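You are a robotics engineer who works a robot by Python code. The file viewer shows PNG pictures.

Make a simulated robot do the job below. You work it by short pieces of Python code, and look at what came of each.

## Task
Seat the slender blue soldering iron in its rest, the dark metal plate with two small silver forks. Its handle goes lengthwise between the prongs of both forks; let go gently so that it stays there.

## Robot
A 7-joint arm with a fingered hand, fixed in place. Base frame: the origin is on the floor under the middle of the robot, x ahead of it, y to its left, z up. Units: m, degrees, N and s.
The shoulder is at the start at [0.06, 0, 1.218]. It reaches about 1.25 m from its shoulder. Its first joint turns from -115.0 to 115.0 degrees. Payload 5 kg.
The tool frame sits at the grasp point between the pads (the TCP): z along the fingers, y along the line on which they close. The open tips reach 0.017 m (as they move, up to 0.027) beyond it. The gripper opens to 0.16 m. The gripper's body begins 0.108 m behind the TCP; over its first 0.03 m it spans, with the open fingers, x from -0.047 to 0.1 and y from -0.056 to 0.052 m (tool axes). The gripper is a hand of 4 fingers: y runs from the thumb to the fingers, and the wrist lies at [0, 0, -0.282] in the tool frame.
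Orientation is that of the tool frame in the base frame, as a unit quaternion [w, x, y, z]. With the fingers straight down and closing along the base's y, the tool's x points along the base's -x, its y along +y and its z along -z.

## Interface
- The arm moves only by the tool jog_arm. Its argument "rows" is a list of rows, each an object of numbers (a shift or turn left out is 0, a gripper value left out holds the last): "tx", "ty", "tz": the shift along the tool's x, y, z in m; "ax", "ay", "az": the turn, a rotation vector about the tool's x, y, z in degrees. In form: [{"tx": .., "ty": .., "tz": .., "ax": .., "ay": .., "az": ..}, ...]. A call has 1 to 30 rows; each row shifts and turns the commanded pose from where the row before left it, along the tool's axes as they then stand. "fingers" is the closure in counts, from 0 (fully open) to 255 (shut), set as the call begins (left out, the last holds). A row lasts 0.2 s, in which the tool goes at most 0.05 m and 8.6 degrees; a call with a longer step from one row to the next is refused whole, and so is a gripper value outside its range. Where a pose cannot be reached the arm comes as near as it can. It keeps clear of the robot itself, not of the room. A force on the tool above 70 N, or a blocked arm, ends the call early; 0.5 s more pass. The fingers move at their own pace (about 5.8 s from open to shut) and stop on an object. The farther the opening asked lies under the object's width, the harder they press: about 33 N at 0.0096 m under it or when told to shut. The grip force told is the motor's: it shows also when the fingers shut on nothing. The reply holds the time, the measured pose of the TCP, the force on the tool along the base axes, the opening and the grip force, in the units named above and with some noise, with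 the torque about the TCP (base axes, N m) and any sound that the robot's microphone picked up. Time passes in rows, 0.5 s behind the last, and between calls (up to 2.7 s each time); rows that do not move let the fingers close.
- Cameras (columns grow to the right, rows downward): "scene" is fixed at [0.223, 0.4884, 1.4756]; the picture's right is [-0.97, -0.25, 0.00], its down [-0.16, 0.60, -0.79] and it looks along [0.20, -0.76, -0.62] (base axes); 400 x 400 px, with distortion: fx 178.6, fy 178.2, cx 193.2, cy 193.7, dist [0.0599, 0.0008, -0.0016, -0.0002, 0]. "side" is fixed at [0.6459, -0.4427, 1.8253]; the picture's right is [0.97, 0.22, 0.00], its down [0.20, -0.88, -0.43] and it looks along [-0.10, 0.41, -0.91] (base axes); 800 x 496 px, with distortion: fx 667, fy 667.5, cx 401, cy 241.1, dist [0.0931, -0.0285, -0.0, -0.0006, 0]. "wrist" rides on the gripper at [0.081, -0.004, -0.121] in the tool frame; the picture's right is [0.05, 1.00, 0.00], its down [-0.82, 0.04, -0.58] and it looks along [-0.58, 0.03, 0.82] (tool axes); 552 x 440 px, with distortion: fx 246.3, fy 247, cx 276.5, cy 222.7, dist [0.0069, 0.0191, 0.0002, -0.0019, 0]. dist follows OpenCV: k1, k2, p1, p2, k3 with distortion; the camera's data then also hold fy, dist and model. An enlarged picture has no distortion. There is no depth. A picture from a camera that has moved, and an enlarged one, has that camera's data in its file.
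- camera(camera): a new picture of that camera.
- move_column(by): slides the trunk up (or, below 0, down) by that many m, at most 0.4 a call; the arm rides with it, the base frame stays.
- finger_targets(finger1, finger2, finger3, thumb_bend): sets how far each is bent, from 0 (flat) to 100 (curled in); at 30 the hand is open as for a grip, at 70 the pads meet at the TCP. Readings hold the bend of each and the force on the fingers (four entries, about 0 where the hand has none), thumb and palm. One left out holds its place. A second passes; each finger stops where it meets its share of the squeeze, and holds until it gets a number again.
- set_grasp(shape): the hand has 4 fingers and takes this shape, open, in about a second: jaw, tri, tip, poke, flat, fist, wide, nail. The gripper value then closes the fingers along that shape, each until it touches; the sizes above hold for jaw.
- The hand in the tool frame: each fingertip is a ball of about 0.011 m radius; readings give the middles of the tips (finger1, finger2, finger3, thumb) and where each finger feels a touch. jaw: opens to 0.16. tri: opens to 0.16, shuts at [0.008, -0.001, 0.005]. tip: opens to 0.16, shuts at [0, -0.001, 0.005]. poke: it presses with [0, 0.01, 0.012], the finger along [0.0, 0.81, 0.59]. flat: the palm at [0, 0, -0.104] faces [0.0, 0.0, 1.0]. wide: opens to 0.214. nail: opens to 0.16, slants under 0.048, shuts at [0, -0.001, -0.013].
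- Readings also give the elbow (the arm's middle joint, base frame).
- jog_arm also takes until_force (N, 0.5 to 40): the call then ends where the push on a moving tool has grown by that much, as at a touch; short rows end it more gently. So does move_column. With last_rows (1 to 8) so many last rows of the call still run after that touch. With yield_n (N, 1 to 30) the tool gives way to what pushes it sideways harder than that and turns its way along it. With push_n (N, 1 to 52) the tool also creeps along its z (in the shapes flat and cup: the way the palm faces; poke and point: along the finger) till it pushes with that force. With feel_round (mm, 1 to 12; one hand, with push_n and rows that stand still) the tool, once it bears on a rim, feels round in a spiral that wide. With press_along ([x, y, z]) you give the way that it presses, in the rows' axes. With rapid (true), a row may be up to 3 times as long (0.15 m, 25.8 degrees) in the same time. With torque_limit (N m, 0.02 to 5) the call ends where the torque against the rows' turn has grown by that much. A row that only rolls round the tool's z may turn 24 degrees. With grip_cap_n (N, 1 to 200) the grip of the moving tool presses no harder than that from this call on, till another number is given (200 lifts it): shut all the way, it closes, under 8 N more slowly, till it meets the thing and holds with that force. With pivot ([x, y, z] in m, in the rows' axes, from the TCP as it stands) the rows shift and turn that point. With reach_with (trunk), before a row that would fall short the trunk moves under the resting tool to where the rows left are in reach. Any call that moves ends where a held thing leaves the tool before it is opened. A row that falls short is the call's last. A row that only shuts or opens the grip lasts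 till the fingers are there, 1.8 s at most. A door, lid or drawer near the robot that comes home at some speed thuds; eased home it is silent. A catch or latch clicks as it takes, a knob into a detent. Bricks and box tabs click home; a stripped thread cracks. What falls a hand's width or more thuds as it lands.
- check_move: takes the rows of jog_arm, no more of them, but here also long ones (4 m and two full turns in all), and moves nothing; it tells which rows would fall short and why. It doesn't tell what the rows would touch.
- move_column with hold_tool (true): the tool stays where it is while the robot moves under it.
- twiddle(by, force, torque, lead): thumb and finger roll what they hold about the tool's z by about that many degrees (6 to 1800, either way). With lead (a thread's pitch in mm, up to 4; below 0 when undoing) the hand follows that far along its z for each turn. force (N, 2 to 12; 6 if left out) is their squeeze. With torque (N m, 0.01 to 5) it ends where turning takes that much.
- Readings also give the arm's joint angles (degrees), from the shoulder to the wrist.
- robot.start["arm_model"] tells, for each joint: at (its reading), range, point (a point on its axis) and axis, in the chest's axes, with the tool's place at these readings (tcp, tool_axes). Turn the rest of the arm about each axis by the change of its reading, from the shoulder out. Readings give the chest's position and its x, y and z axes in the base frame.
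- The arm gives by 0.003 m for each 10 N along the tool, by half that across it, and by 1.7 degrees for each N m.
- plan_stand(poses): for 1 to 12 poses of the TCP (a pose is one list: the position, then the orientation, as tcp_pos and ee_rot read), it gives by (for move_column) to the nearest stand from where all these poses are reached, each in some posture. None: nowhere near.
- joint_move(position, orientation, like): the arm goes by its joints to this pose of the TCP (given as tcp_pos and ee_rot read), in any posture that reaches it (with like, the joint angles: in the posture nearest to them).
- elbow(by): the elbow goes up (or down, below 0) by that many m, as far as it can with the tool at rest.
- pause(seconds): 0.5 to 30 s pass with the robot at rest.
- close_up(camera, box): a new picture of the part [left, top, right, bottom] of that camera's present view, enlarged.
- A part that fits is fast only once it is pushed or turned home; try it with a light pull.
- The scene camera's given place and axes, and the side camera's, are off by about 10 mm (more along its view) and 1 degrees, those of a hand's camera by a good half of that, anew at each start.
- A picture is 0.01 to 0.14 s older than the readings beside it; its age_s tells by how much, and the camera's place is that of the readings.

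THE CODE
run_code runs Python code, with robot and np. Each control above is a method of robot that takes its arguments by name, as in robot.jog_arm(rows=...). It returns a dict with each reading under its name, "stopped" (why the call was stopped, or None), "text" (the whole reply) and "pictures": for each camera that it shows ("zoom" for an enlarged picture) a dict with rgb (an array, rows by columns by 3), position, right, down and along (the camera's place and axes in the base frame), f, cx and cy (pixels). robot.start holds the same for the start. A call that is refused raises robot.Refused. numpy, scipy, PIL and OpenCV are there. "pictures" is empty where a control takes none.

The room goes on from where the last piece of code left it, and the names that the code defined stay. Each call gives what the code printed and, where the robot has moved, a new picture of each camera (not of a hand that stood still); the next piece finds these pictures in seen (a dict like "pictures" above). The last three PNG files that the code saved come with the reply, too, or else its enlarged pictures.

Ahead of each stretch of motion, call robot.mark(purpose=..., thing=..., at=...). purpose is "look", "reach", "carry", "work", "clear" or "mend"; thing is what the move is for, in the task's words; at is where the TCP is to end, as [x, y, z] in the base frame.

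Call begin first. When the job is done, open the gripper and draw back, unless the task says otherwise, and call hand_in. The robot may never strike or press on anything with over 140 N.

Request:
begin()

```text
The code runs in /workdir/runs/start0.
time: 0.0
tcp_pos: [0.3616, -0.3421, 1.136]
ee_rot: [0.0, -0.001, 1.0, 0.0]
wrist_force: [0.6, -0.3, 0.6]
torque: [0.0, 0.02, 0.0]
opening: 0.16
gripper_force: 0.1
shape: jaw
bend: [30.0, 30.0, 30.0, 30.0]
finger forces: [0.0, 0.0, 0.0, 0.1, 0.0, 0.0]
fingertips: [[0.0299, 0.0898, 0.0067], [0.0001, 0.09, 0.0063], [-0.0297, 0.0893, 0.0071], [-0.0008, -0.0923, 0.0034]]
joint angles: [83.8, 7.9, 37.5, 128.2, -6.7, 45.8, -131.8]
elbow: [0.0957, -0.0992, 1.7085]
trunk travel left (down, up): [-0.573, 0.417]
chest position: [-0.0014, -0.0002, 1.2174]
chest axes: [[1.0, -0.0002, 0.0], [0.0002, 1.0, 0.0001], [0.0, -0.0001, 1.0]]
at 0 s; pictures: scene, wrist, side
```

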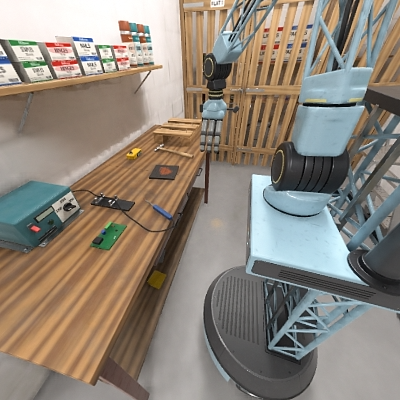

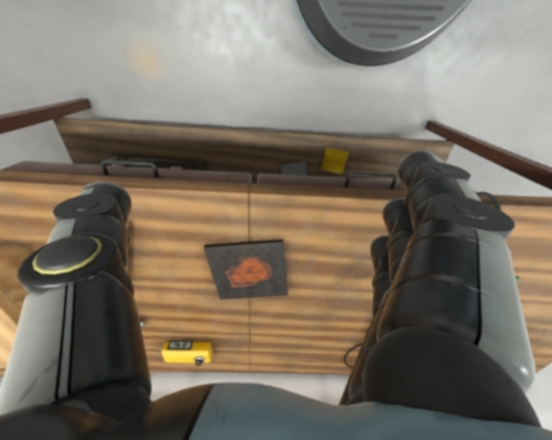

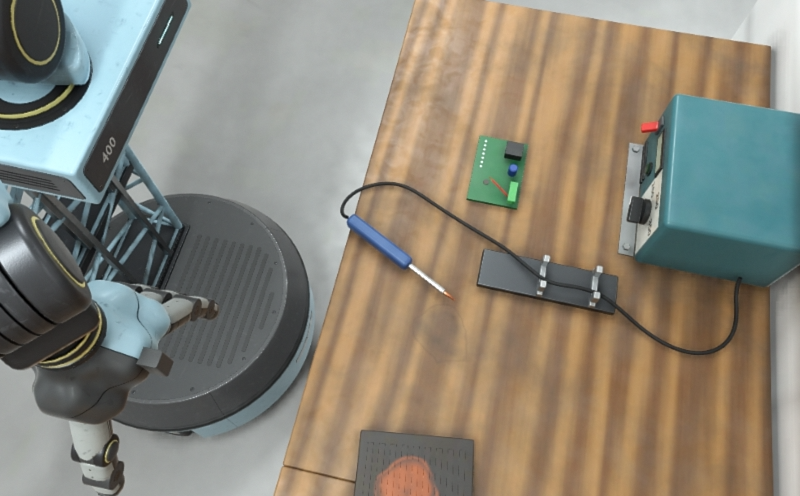

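```python
from PIL import Image
print(robot.start.keys())
print(robot.start['arm_model'])
for k,v in robot.start['pictures'].items():
    print(k,{a:b for a,b in v.items() if a!='rgb'})
def save(p,name): Image.fromarray(p['rgb']).save(name)
z1=robot.close_up(camera='side',box=[460,220,640,340])['pictures']['zoom']; save(z1,'z1.png')
z2=robot.close_up(camera='side',box=[320,170,480,320])['pictures']['zoom']; save(z2,'z2.png')
z3=robot.close_up(camera='scene',box=[80,175,190,245])['pictures']['zoom']; save(z3,'z3.png')
for z in (z1,z2,z3): print(z['rgb'].shape,{a:b for a,b in z.items() if a!='rgb'})
```

```text
dict_keys(['stopped', 'text', 'time', 'tcp_pos', 'ee_rot', 'wrist_force', 'torque', 'opening', 'gripper_force', 'shape', 'bend', 'finger forces', 'fingertips', 'joint angles', 'elbow', 'trunk travel left (down, up)', 'chest position', 'chest axes', 'pictures', 'arm_model'])
{'at': [83.78, 7.87, 37.55, 128.17, -6.7, 45.78, -131.82], 'range': [[-112.0, 112.0], [-18.0, 155.0], [-147.0, 147.0], [2.0, 147.0], [-164.0, 164.0], [-115.0, 115.0], [-172.0, 172.0]], 'point': [[0.06, 0.0001, -0.0999], [0.06, 0.0001, 0.0001], [0.0622, -0.0203, 0.1484], [0.0972, -0.0987, 0.4899], [0.1949, -0.1929, 0.4178], [0.3622, -0.3427, 0.1993], [0.3622, -0.3427, 0.1293]], 'axis': [[0.0, -0.0001, -1.0], [0.9941, 0.1083, 0.0], [0.0148, -0.1361, 0.9906], [0.7228, 0.686, 0.0834], [0.534, -0.4779, -0.6975], [0.6667, 0.7453, -0.0002], [-0.0001, -0.0002, -1.0]], 'slides': [False, False, False, False, False, False, False], 'tcp': [0.3622, -0.3427, -0.0825], 'tool_axes': [[-1.0, -0.0001, 0.0001], [-0.0001, 1.0, -0.0002], [-0.0001, -0.0002, -1.0]]}
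scene {'position': array([0.223 , 0.4884, 1.4756]), 'right': array([-0.9674, -0.2534,  0.    ]), 'down': array([-0.156 ,  0.5954, -0.7881]), 'along': array([ 0.1997, -0.7624, -0.6155]), 'f': 178.6, 'cx': 193.2, 'cy': 193.7, 'fy': 178.2, 'dist': array([ 0.0599,  0.0008, -0.0016, -0.0002,  0.    ]), 'model': 'radial', 'age_s': 0.075}
wrist {'position': array([ 0.2811, -0.3475,  1.2559]), 'right': array([-0.0514,  0.9987, -0.0011]), 'down': array([0.8152, 0.0426, 0.5776]), 'along': array([ 0.577 ,  0.0287, -0.8163]), 'f': 246.3, 'cx': 276.5, 'cy': 222.7, 'fy': 247.0, 'dist': array([ 0.0069,  0.0191,  0.0002, -0.0019,  0.    ]), 'model': 'radial', 'age_s': 0.035}
side {'position': array([ 0.6459, -0.4427,  1.8253]), 'right': array([0.9745, 0.2244, 0.    ]), 'down': array([ 0.203 , -0.8819, -0.4254]), 'along': array([-0.0954,  0.4146, -0.905 ]), 'f': 667.0, 'cx': 401.0, 'cy': 241.1, 'fy': 667.5, 'dist': array([ 0.0931, -0.0285, -0.    , -0.0006,  0.    ]), 'model': 'radial', 'age_s': 0.102}
(499, 800, 3) {'position': array([ 0.6459, -0.4427,  1.8253]), 'right': array([0.9745, 0.2244, 0.    ]), 'down': array([ 0.203 , -0.8819, -0.4254]), 'along': array([-0.0954,  0.4146, -0.905 ]), 'f': 2783.9, 'cx': -216.3, 'cy': 87.7, 'age_s': 0.102}
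(499, 800, 3) {'position': array([ 0.6459, -0.4427,  1.8253]), 'right': array([0.9745, 0.2244, 0.    ]), 'down': array([ 0.203 , -0.8819, -0.4254]), 'along': array([-0.0954,  0.4146, -0.905 ]), 'f': 2224.2, 'cx': 403.1, 'cy': 236.5, 'age_s': 0.102}
(400, 400, 3) {'position': array([0.223 , 0.4884, 1.4756]), 'right': array([-0.9674, -0.2534,  0.    ]), 'down': array([-0.156 ,  0.5954, -0.7881]), 'along': array([ 0.1997, -0.7624, -0.6155]), 'f': 665.6, 'cx': 411.9, 'cy': 139.4, 'age_s': 0.075}
at 0 s; pictures: z1.png, z2.png, z3.png
```

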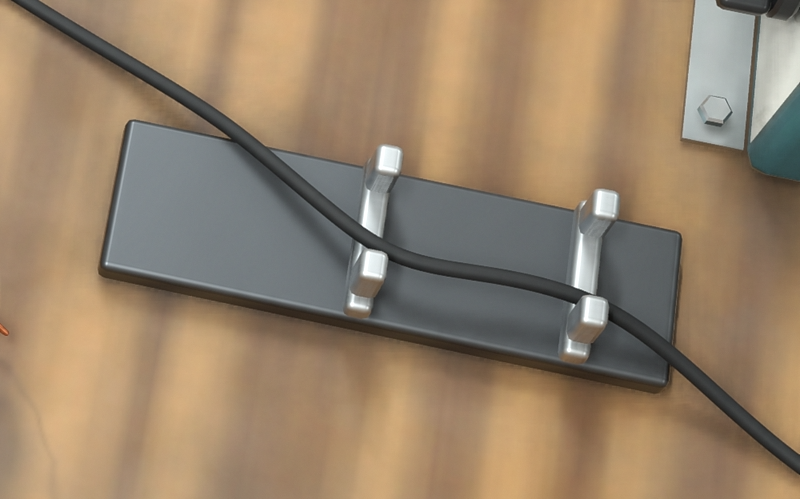

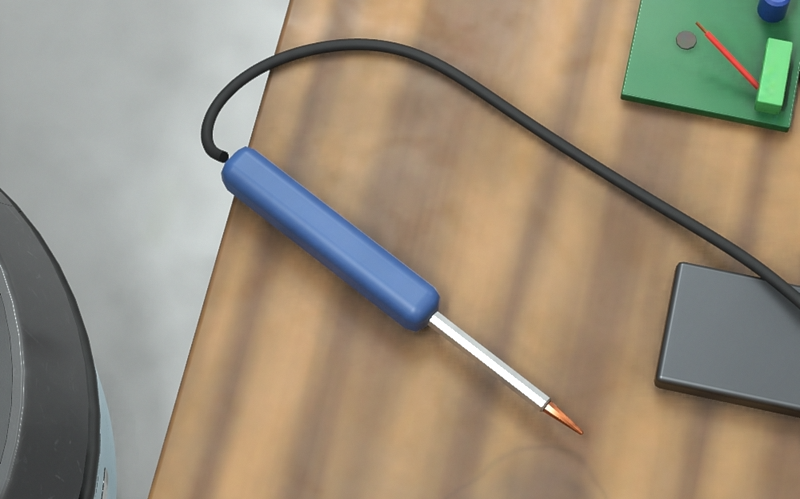

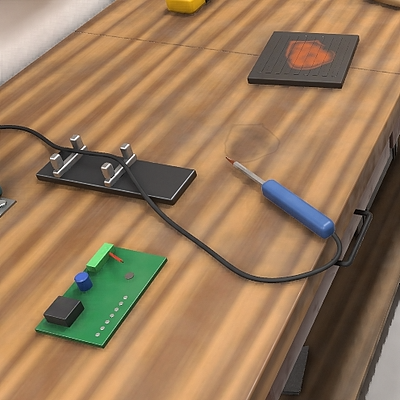

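```python
z4=robot.close_up(camera='scene',box=[85,180,140,220])['pictures']['zoom']
z5=robot.close_up(camera='scene',box=[130,190,185,240])['pictures']['zoom']
z6=robot.close_up(camera='side',box=[520,240,630,320])['pictures']['zoom']
for z,n in ((z4,'z4'),(z5,'z5'),(z6,'z6')):
    im=Image.fromarray(z['rgb']); im=im.resize((im.width*2,im.height*2),Image.BICUBIC); im.save(n+'.png')
    print(z['rgb'].shape,{a:b for a,b in z.items() if a in('f','cx','cy')})
```

```text
(400, 400, 3) {'f': 1345.9, 'cx': 798.1, 'cy': 152.3}
(400, 400, 3) {'f': 1309.1, 'cx': 459.7, 'cy': 43.9}
(499, 800, 3) {'f': 4181.5, 'cx': -682.5, 'cy': 7.0}
at 0 s; pictures: z4.png, z5.png, z6.png
```

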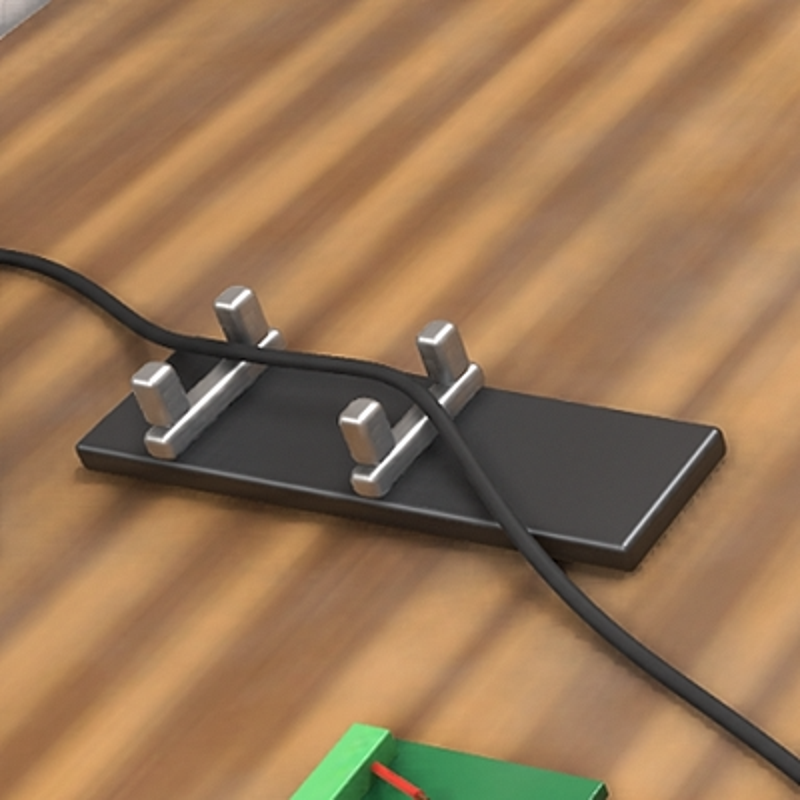

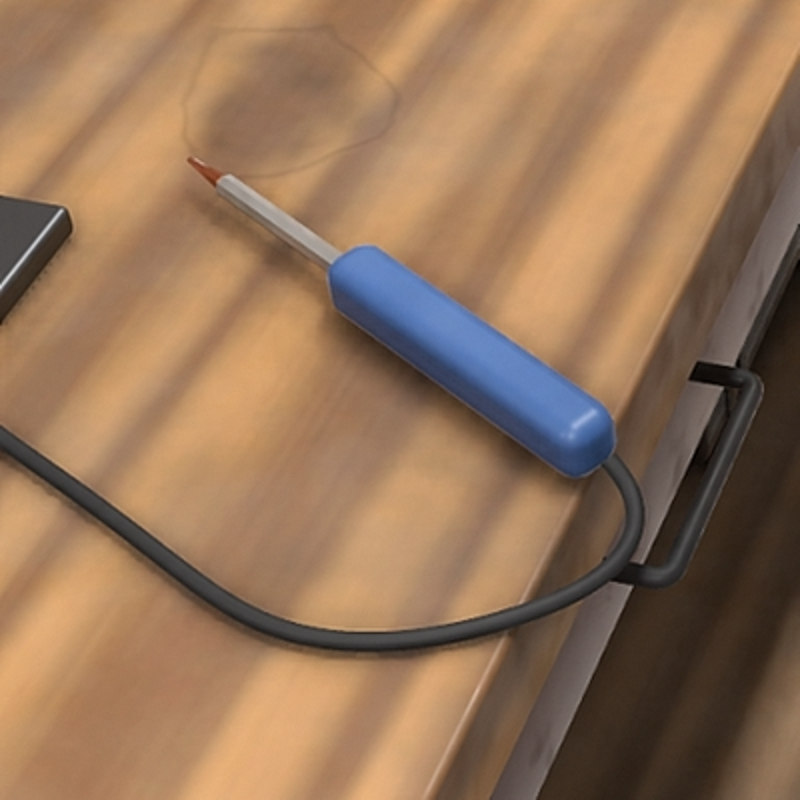

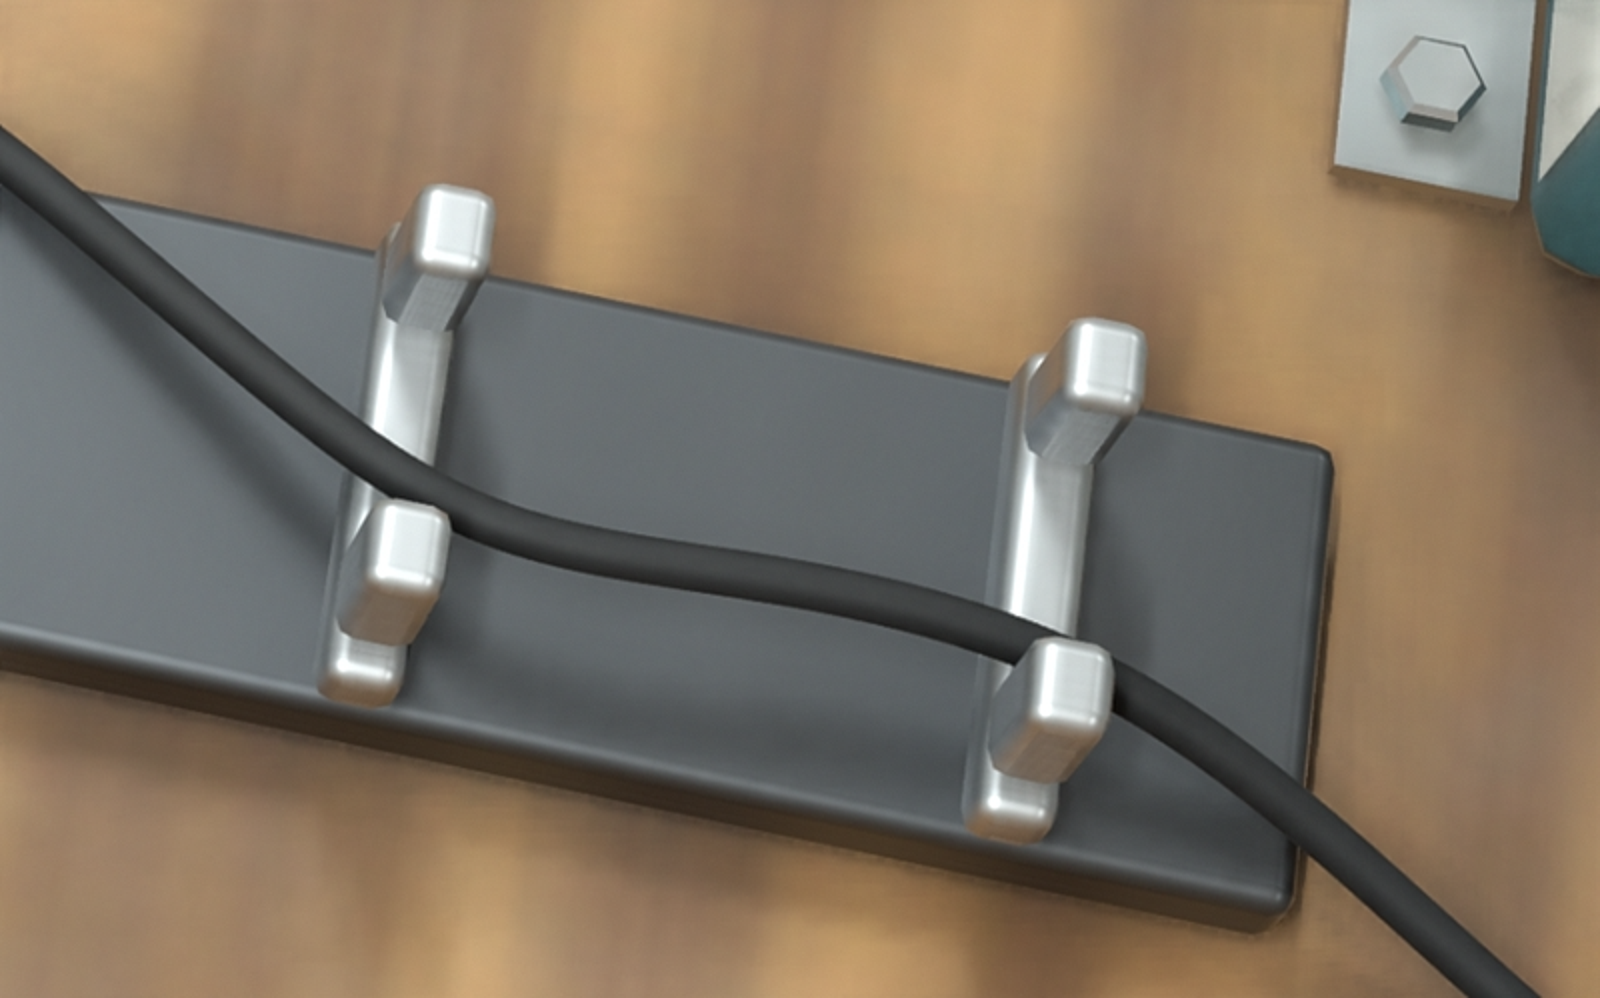

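```python
import cv2
np.set_printoptions(precision=4,suppress=True,linewidth=150)
def ray(p,u,v):
    if 'dist' in p and p.get('dist') is not None:
        K=np.array([[p['f'],0,p['cx']],[0,p.get('fy',p['f']),p['cy']],[0,0,1]])
        x,y=cv2.undistortPoints(np.array([[[u,v]]],float),K,np.array(p['dist']))[0,0]
    else: x,y=(u-p['cx'])/p['f'],(v-p['cy'])/p['f']
    d=x*np.array(p['right'])+y*np.array(p['down'])+np.array(p['along'])
    return np.array(p['position']),d/np.linalg.norm(d)
def tri(*rays):
    A=np.zeros((3,3));b=np.zeros(3)
    for o,d in rays:
        M=np.eye(3)-np.outer(d,d);A+=M;b+=M@o
    X=np.linalg.solve(A,b)
    return X,[float(np.linalg.norm(np.cross(X-o,d)).round(4)) for o,d in rays]
def onz(r,z):
    o,d=r;return o+d*(z-o[2])/d[2]
def proj(p,X):
    X=np.atleast_2d(X)-np.array(p['position'])
    c=np.stack([X@np.array(p['right']),X@np.array(p['down']),X@np.array(p['along'])],1)
    K=np.array([[p['f'],0,p['cx']],[0,p.get('fy',p['f']),p['cy']],[0,0,1]])
    return cv2.projectPoints(c,np.zeros(3),np.zeros(3),K,np.array(p.get('dist',np.zeros(5)),float))[0][:,0]
h=lambda z,u,v: ray(z,u/2-.25,v/2-.25)
pts={
'prong near +y':(h(z6,452,226),h(z4,360,409)),
'prong near -y':(h(z6,408,543),h(z4,436,331)),
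'prong far +y':(h(z6,1104,361),h(z4,151,373)),
'prong far -y':(h(z6,1069,681),h(z4,233,296)),
'plate near +y':(ray(z1,130,121),h(z4,627,548)),
'plate near -y':(ray(z1,100,267),h(z4,722,428)),
'plate far +y':(ray(z1,682,233),h(z4,76,447)),
'tip':(ray(z2,583,433),h(z5,189,158)),
'shaft end':(ray(z2,546,404),h(z5,222,182)),
'shaft begin':(ray(z2,433,317),h(z5,340,264)),
'pcb corner':(ray(z2,622,96),ray(z3,169,258)),
}
for k,v in pts.items(): print(k,*tri(*v))
P=robot.start['pictures']
print('mat corners')
for a,b,c in [((360,430),(247,79),(284,241)),((473,439),(247,79),(287,294))]:
    pass
print(tri(ray(P['side'],360,430),ray(z3,343,84),ray(P['wrist'],284,242)))
print(tri(ray(P['side'],473,439),ray(z3,247,78),ray(P['wrist'],287,294)))
print(tri(ray(P['side'],360,430),ray(z3,343,84)))
print(tri(ray(P['side'],473,439),ray(z3,247,78)))
```

```text
prong near +y [ 0.7564 -0.0231  0.9442] [0.0073, 0.0073]
prong near -y [ 0.7566 -0.0629  0.9439] [0.0076, 0.0076]
prong far +y [ 0.8314 -0.023   0.9433] [0.0074, 0.0074]
prong far -y [ 0.8313 -0.063   0.9437] [0.0075, 0.0075]
plate near +y [ 0.6677 -0.0146  0.9141] [0.0076, 0.0076]
plate near -y [ 0.6673 -0.0722  0.9144] [0.0073, 0.0073]
plate far +y [ 0.865  -0.0142  0.9128] [0.008, 0.008]
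tip [ 0.6404 -0.1042  0.9156] [0.0077, 0.0077]
shaft end [ 0.6227 -0.0946  0.9165] [0.0071, 0.0071]
shaft begin [ 0.5661 -0.0656  0.9178] [0.0066, 0.0066]
pcb corner [0.626  0.067  0.9075] [0.0083, 0.0083]
mat corners
(array([ 0.5537, -0.3143,  0.9172]), [0.0092, 0.0115, 0.0087])
(array([ 0.7018, -0.2949,  0.9149]), [0.0115, 0.008, 0.0094])
(array([ 0.5506, -0.3099,  0.9142]), [0.0091, 0.0091])
(array([ 0.6992, -0.288 ,  0.9156]), [0.0081, 0.0081])
at 0 s; pictures: none, as the robot has not moved
```

```python
def zoom(cam,box,name=None,s=1):
    z=robot.close_up(camera=cam,box=box)['pictures']['zoom']
    if name:
        im=Image.fromarray(z['rgb'])
        if s!=1: im=im.resize((im.width*s,im.height*s),Image.BICUBIC)
        im.save(name+'.png')
    return z
w0a=zoom('wrist',[190,220,305,312],'w0a',2)
s0a=zoom('side',[270,390,490,496],'s0a',2)
c0a=zoom('scene',[135,145,200,200],'c0a',2)
```

```text
at 0 s; pictures: w0a.png, s0a.png, c0a.png
```

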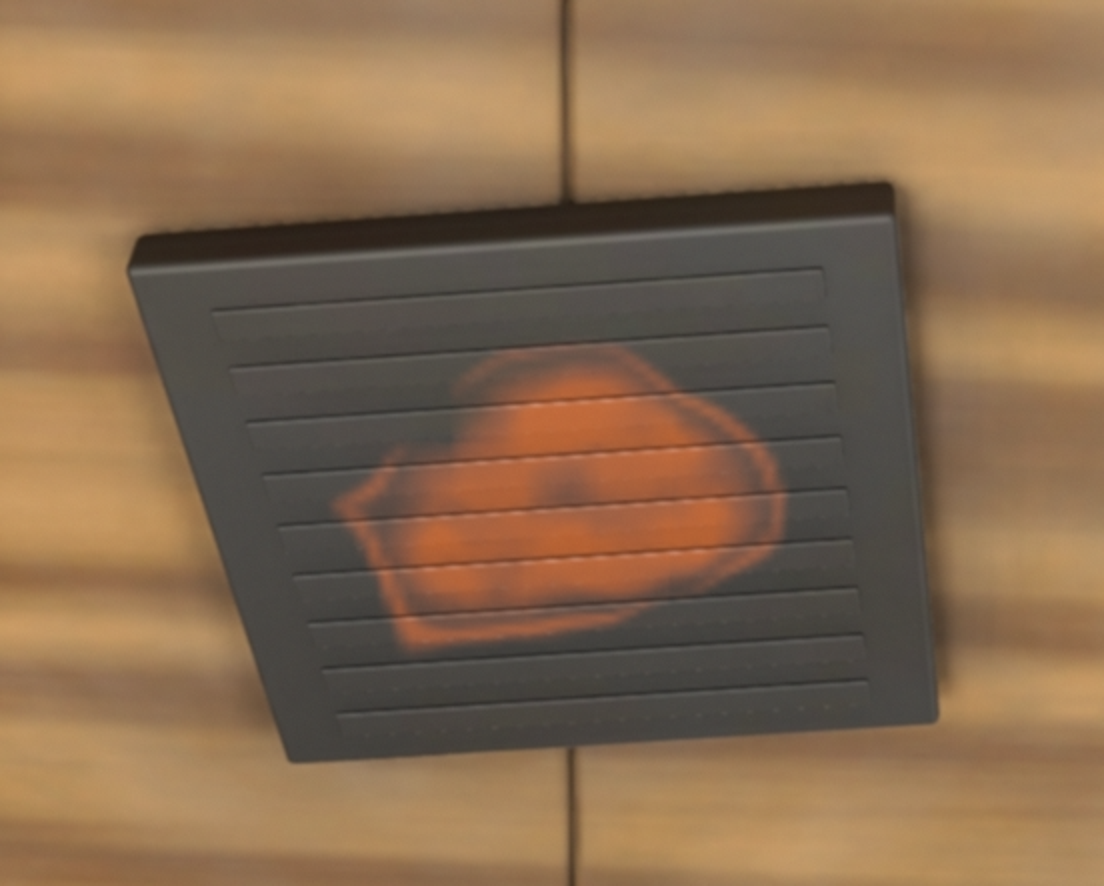

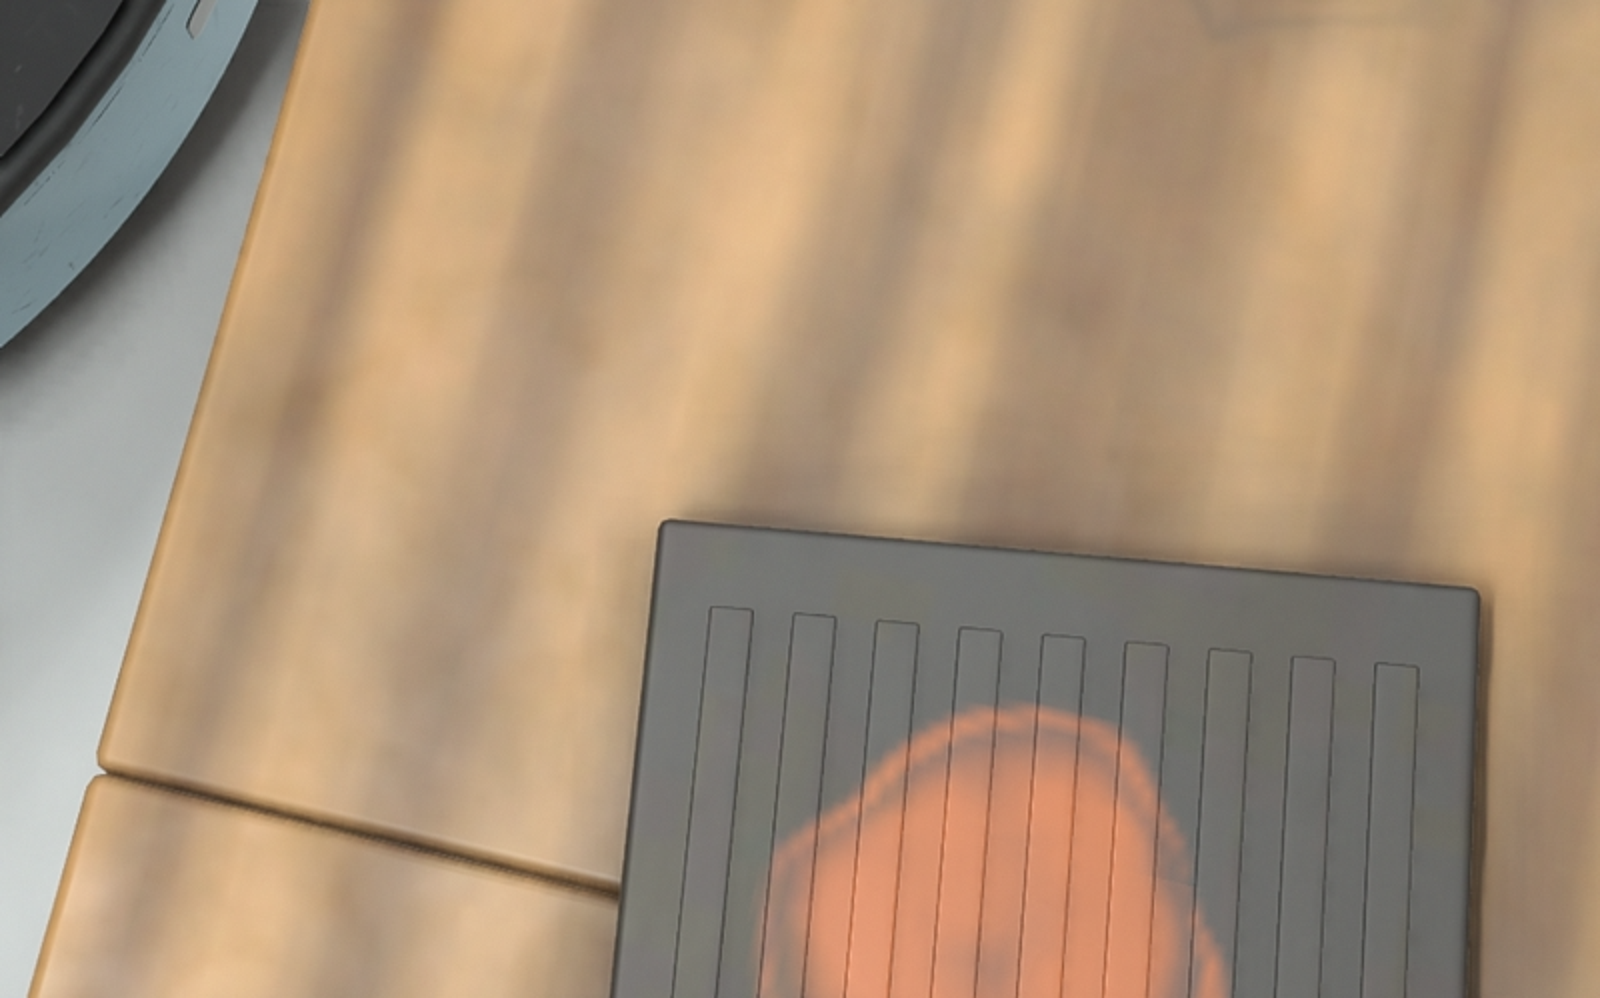

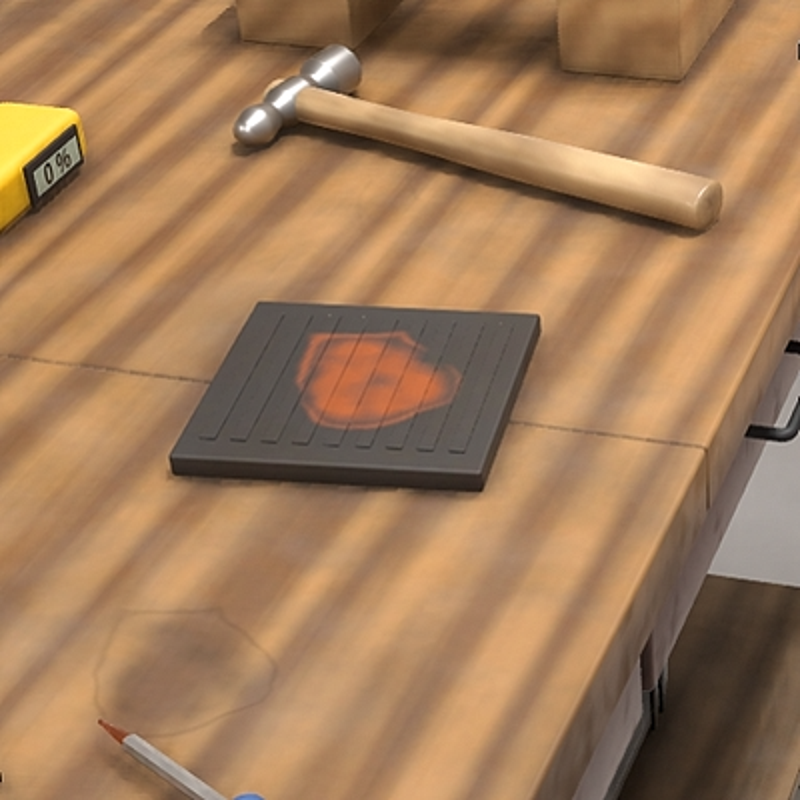

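```python
s0b=zoom('side',[560,80,800,370],'s0b',2)
c0b=zoom('scene',[0,165,110,265],'c0b',2)
c0c=zoom('scene',[0,0,240,200],'c0c',2)
```

```text
at 0 s; pictures: s0b.png, c0b.png, c0c.png
```

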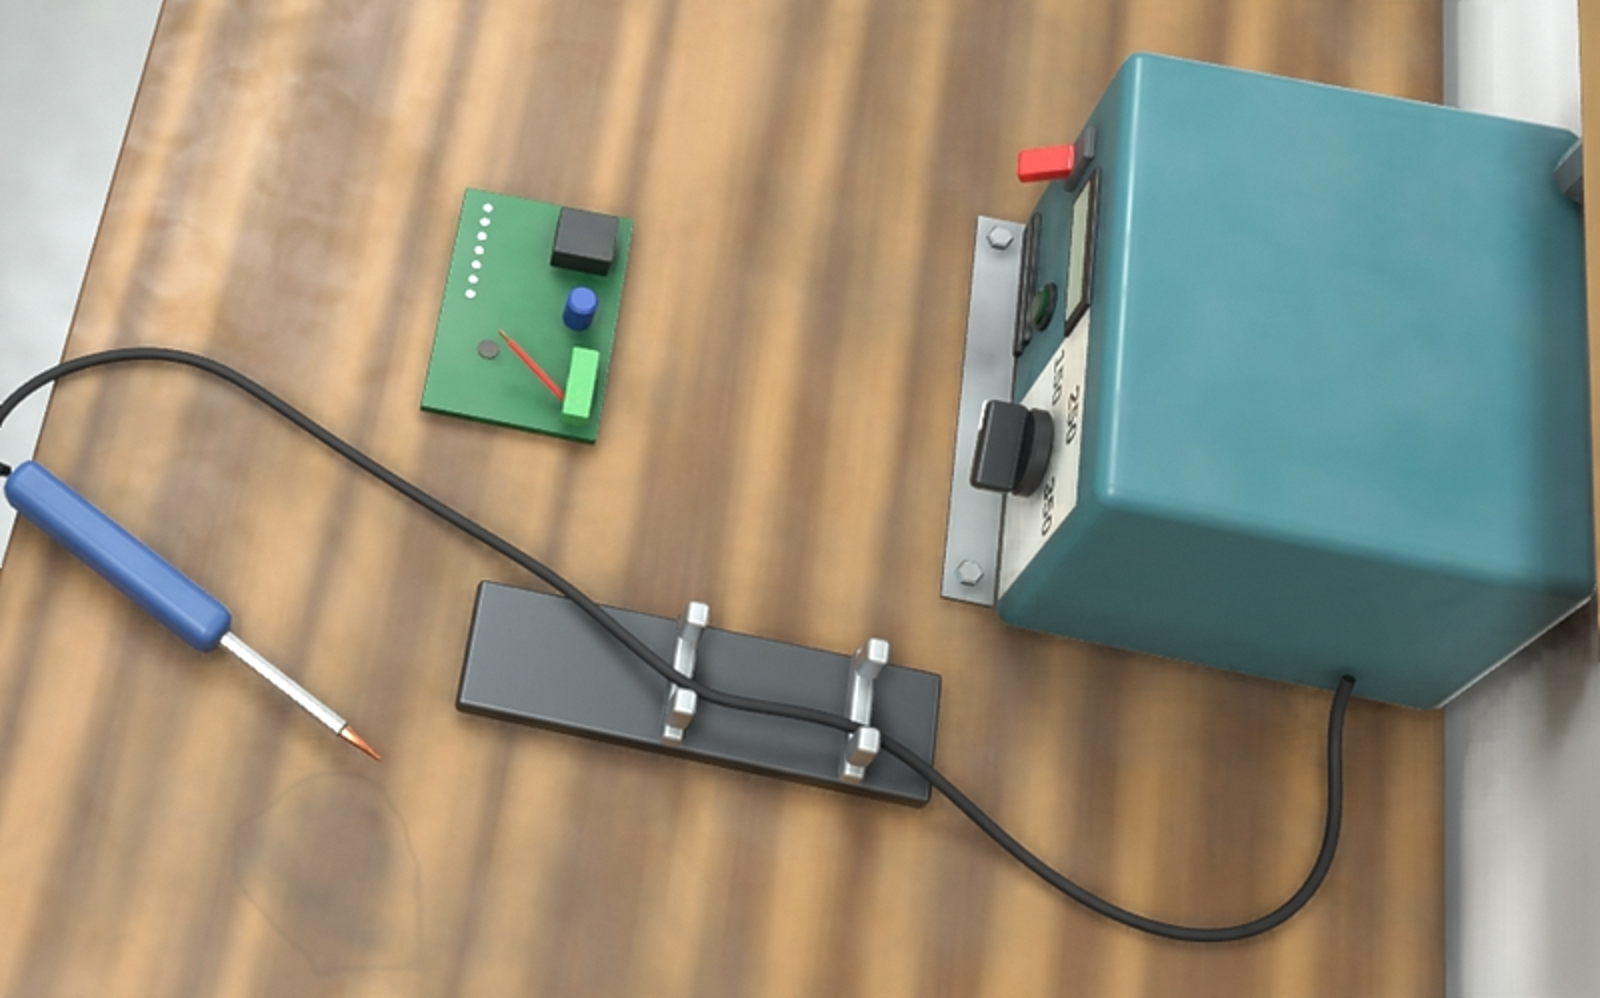

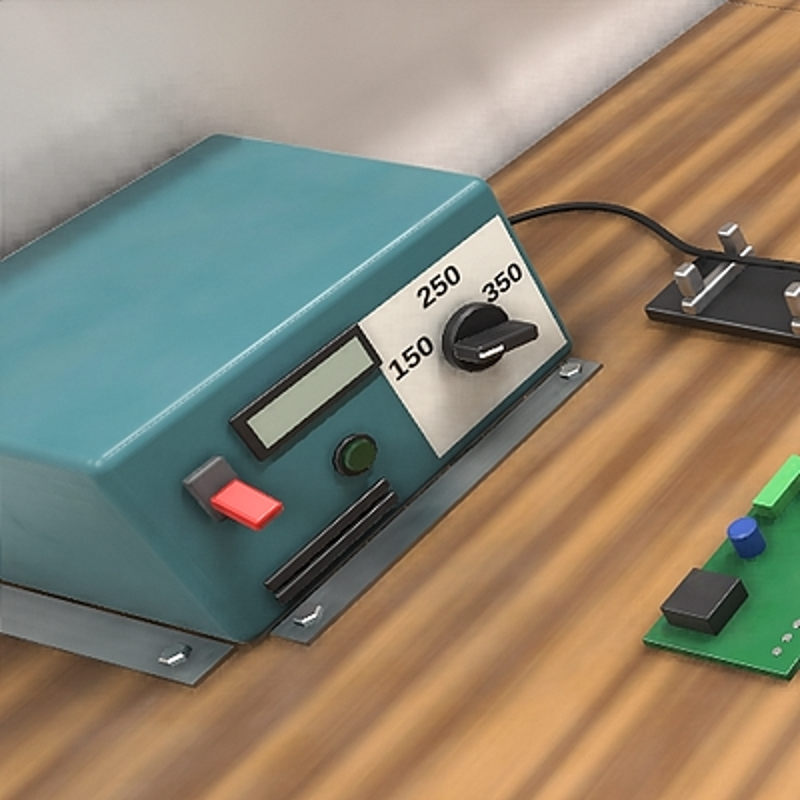

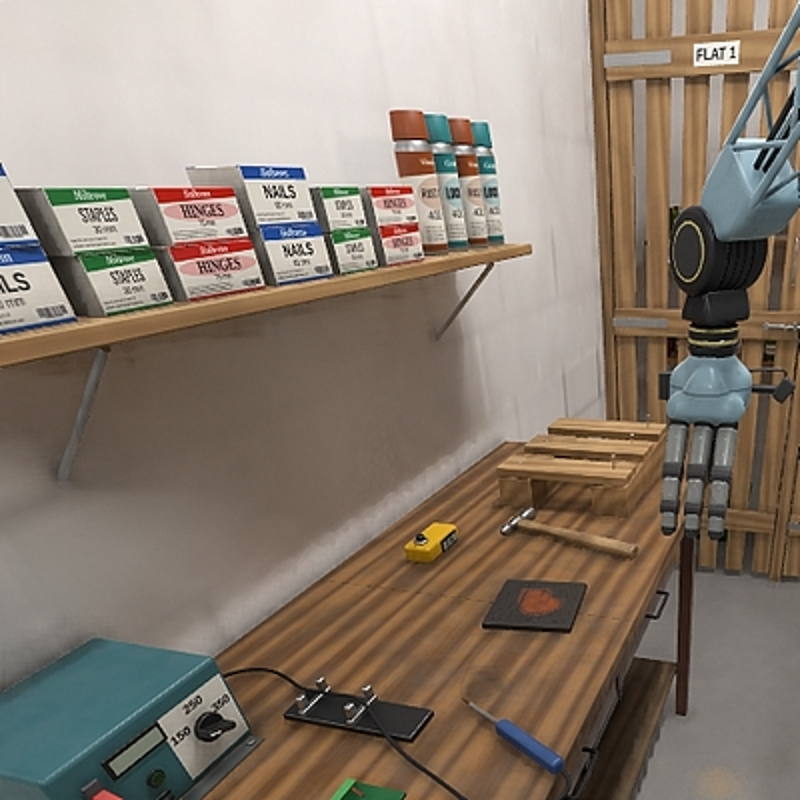

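```python
from scipy.spatial.transform import Rotation as Rot
from PIL import ImageDraw
def RofQ(q): return Rot.from_quat([q[1],q[2],q[3],q[0]]).as_matrix()
def tips(r): return np.array(r['tcp_pos'])+np.array(r['fingertips'])@RofQ(r['ee_rot']).T
def overlay(z,X,name,s=2,rad=0.011):
    im=Image.fromarray(z['rgb']); im=im.resize((im.width*s,im.height*s),Image.BICUBIC); d=ImageDraw.Draw(im)
    for x,(u,v) in zip(X,proj(z,X)):
        r=rad*z['f']/((x-z['position'])@z['along'])*s; u=(u+.5)*s-.5; v=(v+.5)*s-.5
        d.ellipse([u-r,v-r,u+r,v+r],outline='red')
    im.save(name+'.png')
s0c=zoom('side',[50,270,250,496]); overlay(s0c,tips(robot.start),'s0c')
c0d=zoom('scene',[180,95,245,160]); overlay(c0d,tips(robot.start),'c0d')
overlay(P['wrist'],tips(robot.start),'w0')
```

```text
at 0 s; pictures: s0c.png, c0d.png, w0.png
```

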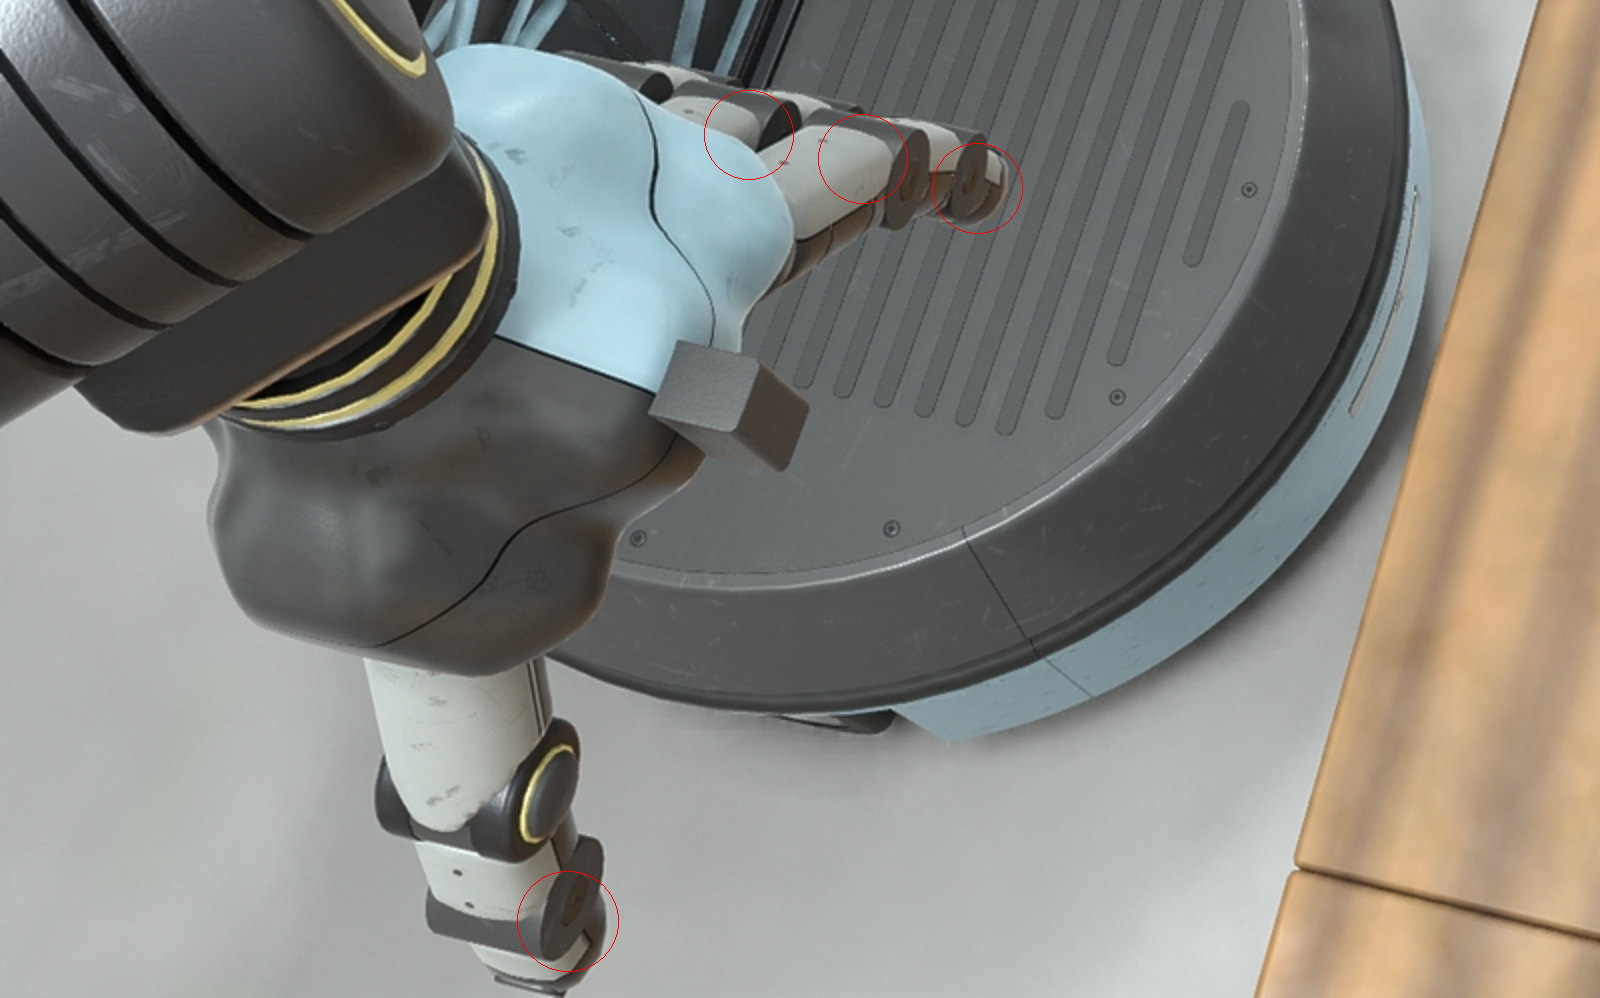

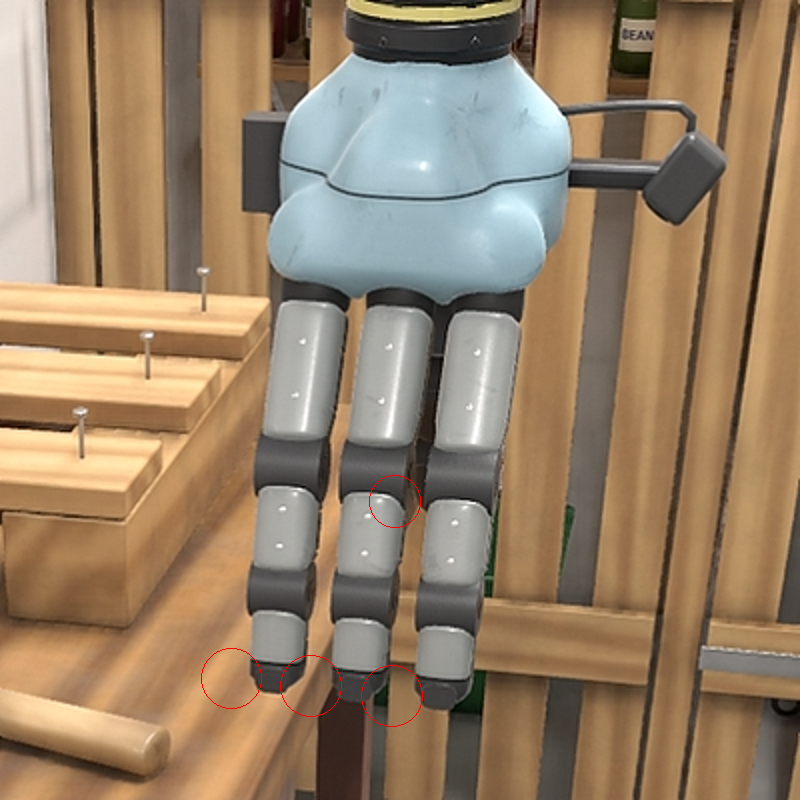

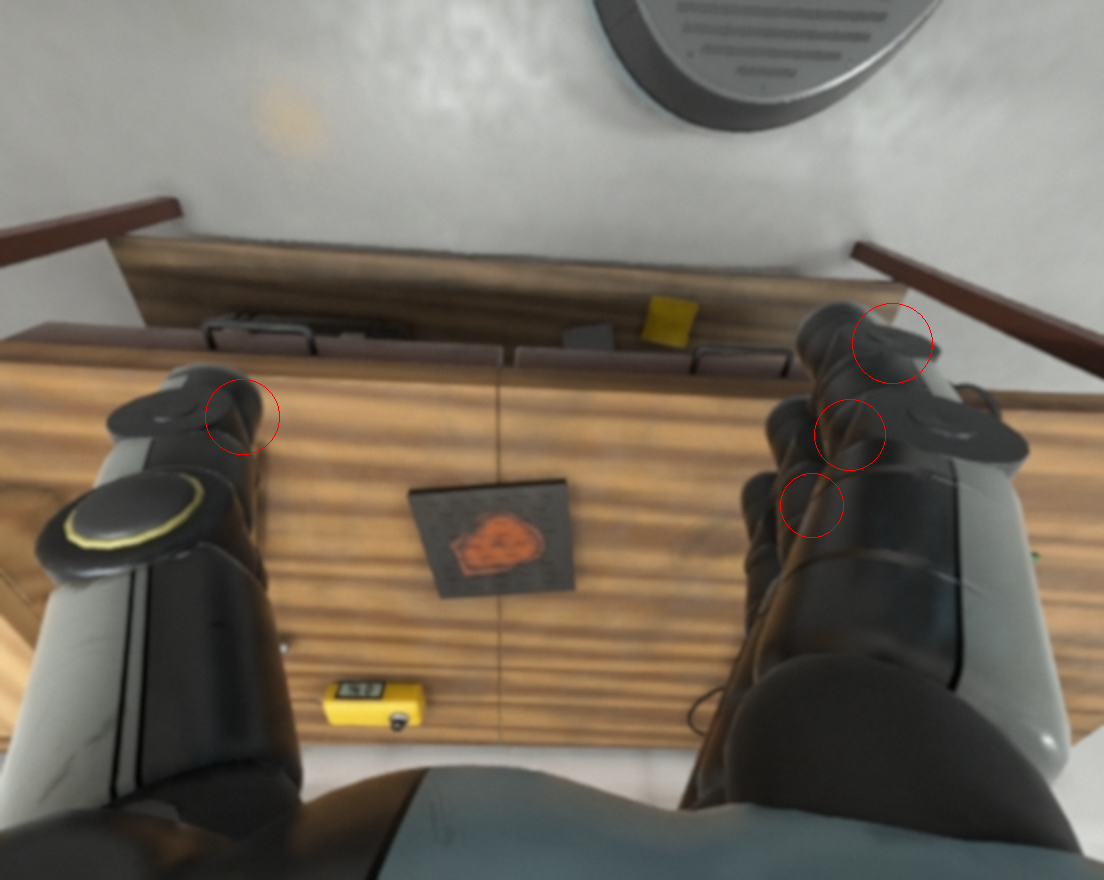

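```python
from scipy.optimize import least_squares
# observation: (point name, camera name, picture, u, v, sigma in m at the point)
OBS=[];KNOWN={}
def ob(n,cam,z,u,v,s=2,sig=0.0006):
    OBS.append((n,cam,z,ray(z,(u+.5)/s-.5,(v+.5)/s-.5),sig))
for n,a,b in [('pn+',(452,226),(360,409)),('pn-',(408,543),(436,331)),('pf+',(1104,361),(151,373)),('pf-',(1069,681),(233,296))]:
    ob(n,'side',z6,*a); ob(n,'scene',z4,*b)
for n,a,b in [('plate n+',(130,121),(627,548)),('plate n-',(100,267),(722,428)),('plate f+',(682,233),(76,447))]:
    ob(n,'side',z1,*a,s=1,sig=.001); ob(n,'scene',z4,*b,sig=.001)
ob('tip','side',z2,583,433,1); ob('tip','scene',z5,189,158)
ob('shaft end','side',z2,546,404,1,.001); ob('shaft end','scene',z5,222,182,2,.001)
for n,w,s_,c in [('A',(893,217),(660,518),(484,472)),('B',(939,722),(1480,588),(169,457)),('C',(127,273),None,(541,314)),('D',(289,763),None,(258,301))]:
    ob(n,'wrist',w0a,*w,sig=.001); ob(n,'scene',c0a,*c,sig=.001)
    if s_: ob(n,'side',s0a,*s_,sig=.001)
ob('seam','side',s0a,100,771,2,.0015); ob('seam','scene',c0a,706,447,2,.0015); ob('seam','wrist',P['wrist'],498,386,2,.002)
ob('bolt1','side',s0b,970,570); ob('bolt1','scene',c0b,569,368)
ob('bolt2','side',s0b,1000,236); ob('bolt2','scene',c0b,307,613)
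ob('pcb1','side',s0b,467,188); ob('pcb1','scene',c0b,790,675)
ob('pcb2','side',s0b,633,219); ob('pcb2','scene',c0b,642,638)
ob('cap','side',s0b,582,300); ob('cap','scene',c0b,742,528)
ob('st1','side',s0b,1105,495,2,.003); ob('st1','scene',c0b,484,181,2,.003)
ob('st2','side',s0b,1137,57,2,.003); ob('st2','scene',c0b,98,465,2,.003)
T0=tips(robot.start)
for i in range(4): KNOWN['t0%d'%i]=T0[i]
for i,uv in enumerate([(444,681),(360,673),(277,664)]): ob('t0%d'%i,'scene',c0d,*uv,sig=.002)
ob('t02','side',s0c,962,182,2,.003); ob('t03','side',s0c,545,940,2,.004)
for i,uv in enumerate([(838,343),(802,432),(773,504),(225,404)]): ob('t0%d'%i,'wrist',P['wrist'],*uv,sig=.002)
CAMS=['side','scene','wrist']; CAL={c:np.zeros(6) for c in CAMS}
def axes(z): return np.stack([z['right'],z['down'],z['along']],1)
def fixray(z,r,c):
    A=axes(z); return r[0]+A@c[:3], A@Rot.from_rotvec(c[3:]).apply(A.T@r[1])
def fix(z,cam):
    c=CAL[cam];A=axes(z);B=A@Rot.from_rotvec(c[3:]).as_matrix();q=dict(z)
    q['position']=z['position']+A@c[:3];q['right'],q['down'],q['along']=B.T;return q
LEVEL=[['pn+','pn-','pf+','pf-'],['A','B','C','D'],['bolt1','bolt2'],['plate n+','plate n-','plate f+'],['pcb1','pcb2']]
def BA(show=True):
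    names=sorted({o[0] for o in OBS if o[0] not in KNOWN})
    X0=[tri(*[o[3] for o in OBS if o[0]==n])[0] for n in names]
    def res(x):
        cal={c:x[6*i:6*i+6] for i,c in enumerate(CAMS)}
        X=dict(zip(names,x[18:].reshape(-1,3)));X.update(KNOWN);r=[]
        for n,cam,z,ry,sig in OBS:
            o,d=fixray(z,ry,cal[cam]); r+=list(np.cross(X[n]-o,d)/sig)
        for c in CAMS:
            k=.6 if c=='wrist' else 1
            r+=list(cal[c]/(k*np.array([.008,.008,.012,.012,.012,.012])))
        for g in LEVEL:
            zz=np.array([X[n][2] for n in g]); r+=list((zz-zz.mean())/.0005)
        return np.array(r)
    s=least_squares(res,np.r_[np.zeros(18),np.ravel(X0)],x_scale=.01,loss='soft_l1',f_scale=2)
    for i,c in enumerate(CAMS): CAL[c]=s.x[6*i:6*i+6]; print(c,CAL[c][:3],np.degrees(CAL[c][3:]))
    X=dict(zip(names,s.x[18:].reshape(-1,3)))
    sd=np.sqrt(np.diag(np.linalg.inv(s.jac.T@s.jac)))[18:].reshape(-1,3)
    rr=np.linalg.norm(s.fun[:3*len(OBS)].reshape(-1,3),axis=1)
    if show:
        for n,e in zip(names,sd): print(n,X[n],e,[round(float(a*o[4]*1000),1) for a,o in zip(rr,OBS) if o[0]==n])
        for n in KNOWN: print(n,[(o[1],round(float(a*o[4]*1000),1)) for a,o in zip(rr,OBS) if o[0]==n])
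    return X
X=BA()
```

```text
side [ 0.0012 -0.0011  0.001 ] [-0.2232  0.1288 -0.0065]
scene [-0.0073  0.0012  0.0089] [-0.0405 -0.8311  0.5532]
wrist [ 0.0084  0.0019 -0.0066] [ 0.2222  0.6445 -0.1684]
A [ 0.5636 -0.3076  0.9158] [0.0025 0.0021 0.0032] [0.4, 0.4, 0.4]
B [ 0.7108 -0.2861  0.9156] [0.0038 0.0026 0.0032] [0.4, 0.3, 0.2]
C [ 0.5853 -0.4538  0.9158] [0.003  0.0029 0.0032] [0.6, 0.5]
D [ 0.7323 -0.4331  0.9157] [0.0043 0.0033 0.0033] [0.0, 0.1]
bolt1 [0.883  0.0412 0.9132] [0.0058 0.0047 0.0038] [0.2, 0.3]
bolt2 [0.8818 0.2159 0.913 ] [0.0062 0.0062 0.0039] [0.1, 0.1]
cap [0.6975 0.1286 0.9281] [0.0043 0.0049 0.0034] [0.2, 0.2]
pcb1 [0.6357 0.1873 0.9113] [0.0041 0.0053 0.0037] [0.5, 0.7]
pcb2 [0.7148 0.1875 0.9117] [0.0047 0.0054 0.0037] [0.2, 0.3]
pf+ [ 0.8408 -0.0209  0.9453] [0.0052 0.0041 0.0032] [0.0, 0.1]
pf- [ 0.8409 -0.0607  0.9454] [0.0051 0.0039 0.0032] [0.0, 0.0]
plate f+ [ 0.8746 -0.0121  0.9152] [0.0056 0.0044 0.0034] [0.3, 0.3]
plate n+ [ 0.6779 -0.013   0.9152] [0.0038 0.0037 0.0034] [0.1, 0.1]
plate n- [ 0.6777 -0.0703  0.9152] [0.0037 0.0034 0.0034] [0.3, 0.3]
pn+ [ 0.7661 -0.0211  0.9454] [0.0044 0.0039 0.0031] [0.1, 0.1]
pn- [ 0.7664 -0.0608  0.9453] [0.0044 0.0036 0.0031] [0.1, 0.2]
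seam [ 0.4749 -0.3711  0.9026] [0.0021 0.0023 0.0034] [0.3, 0.6, 1.5]
shaft end [ 0.6333 -0.0928  0.9168] [0.0033 0.0031 0.0033] [0.6, 0.6]
st1 [0.8997 0.0224 1.0297] [0.0063 0.0052 0.0043] [0.7, 0.7]
st2 [0.9002 0.2333 1.0298] [0.0068 0.0067 0.0046] [0.7, 0.7]
tip [ 0.6511 -0.1022  0.916 ] [0.0033 0.003  0.0031] [0.1, 0.1]
t00 [('scene', 0.5), ('wrist', 0.7)]
t01 [('scene', 0.1), ('wrist', 0.6)]
t02 [('scene', 1.3), ('side', 0.6), ('wrist', 1.5)]
t03 [('side', 5.1), ('wrist', 2.8)]
at 0 s; pictures: none, as the robot has not moved
```

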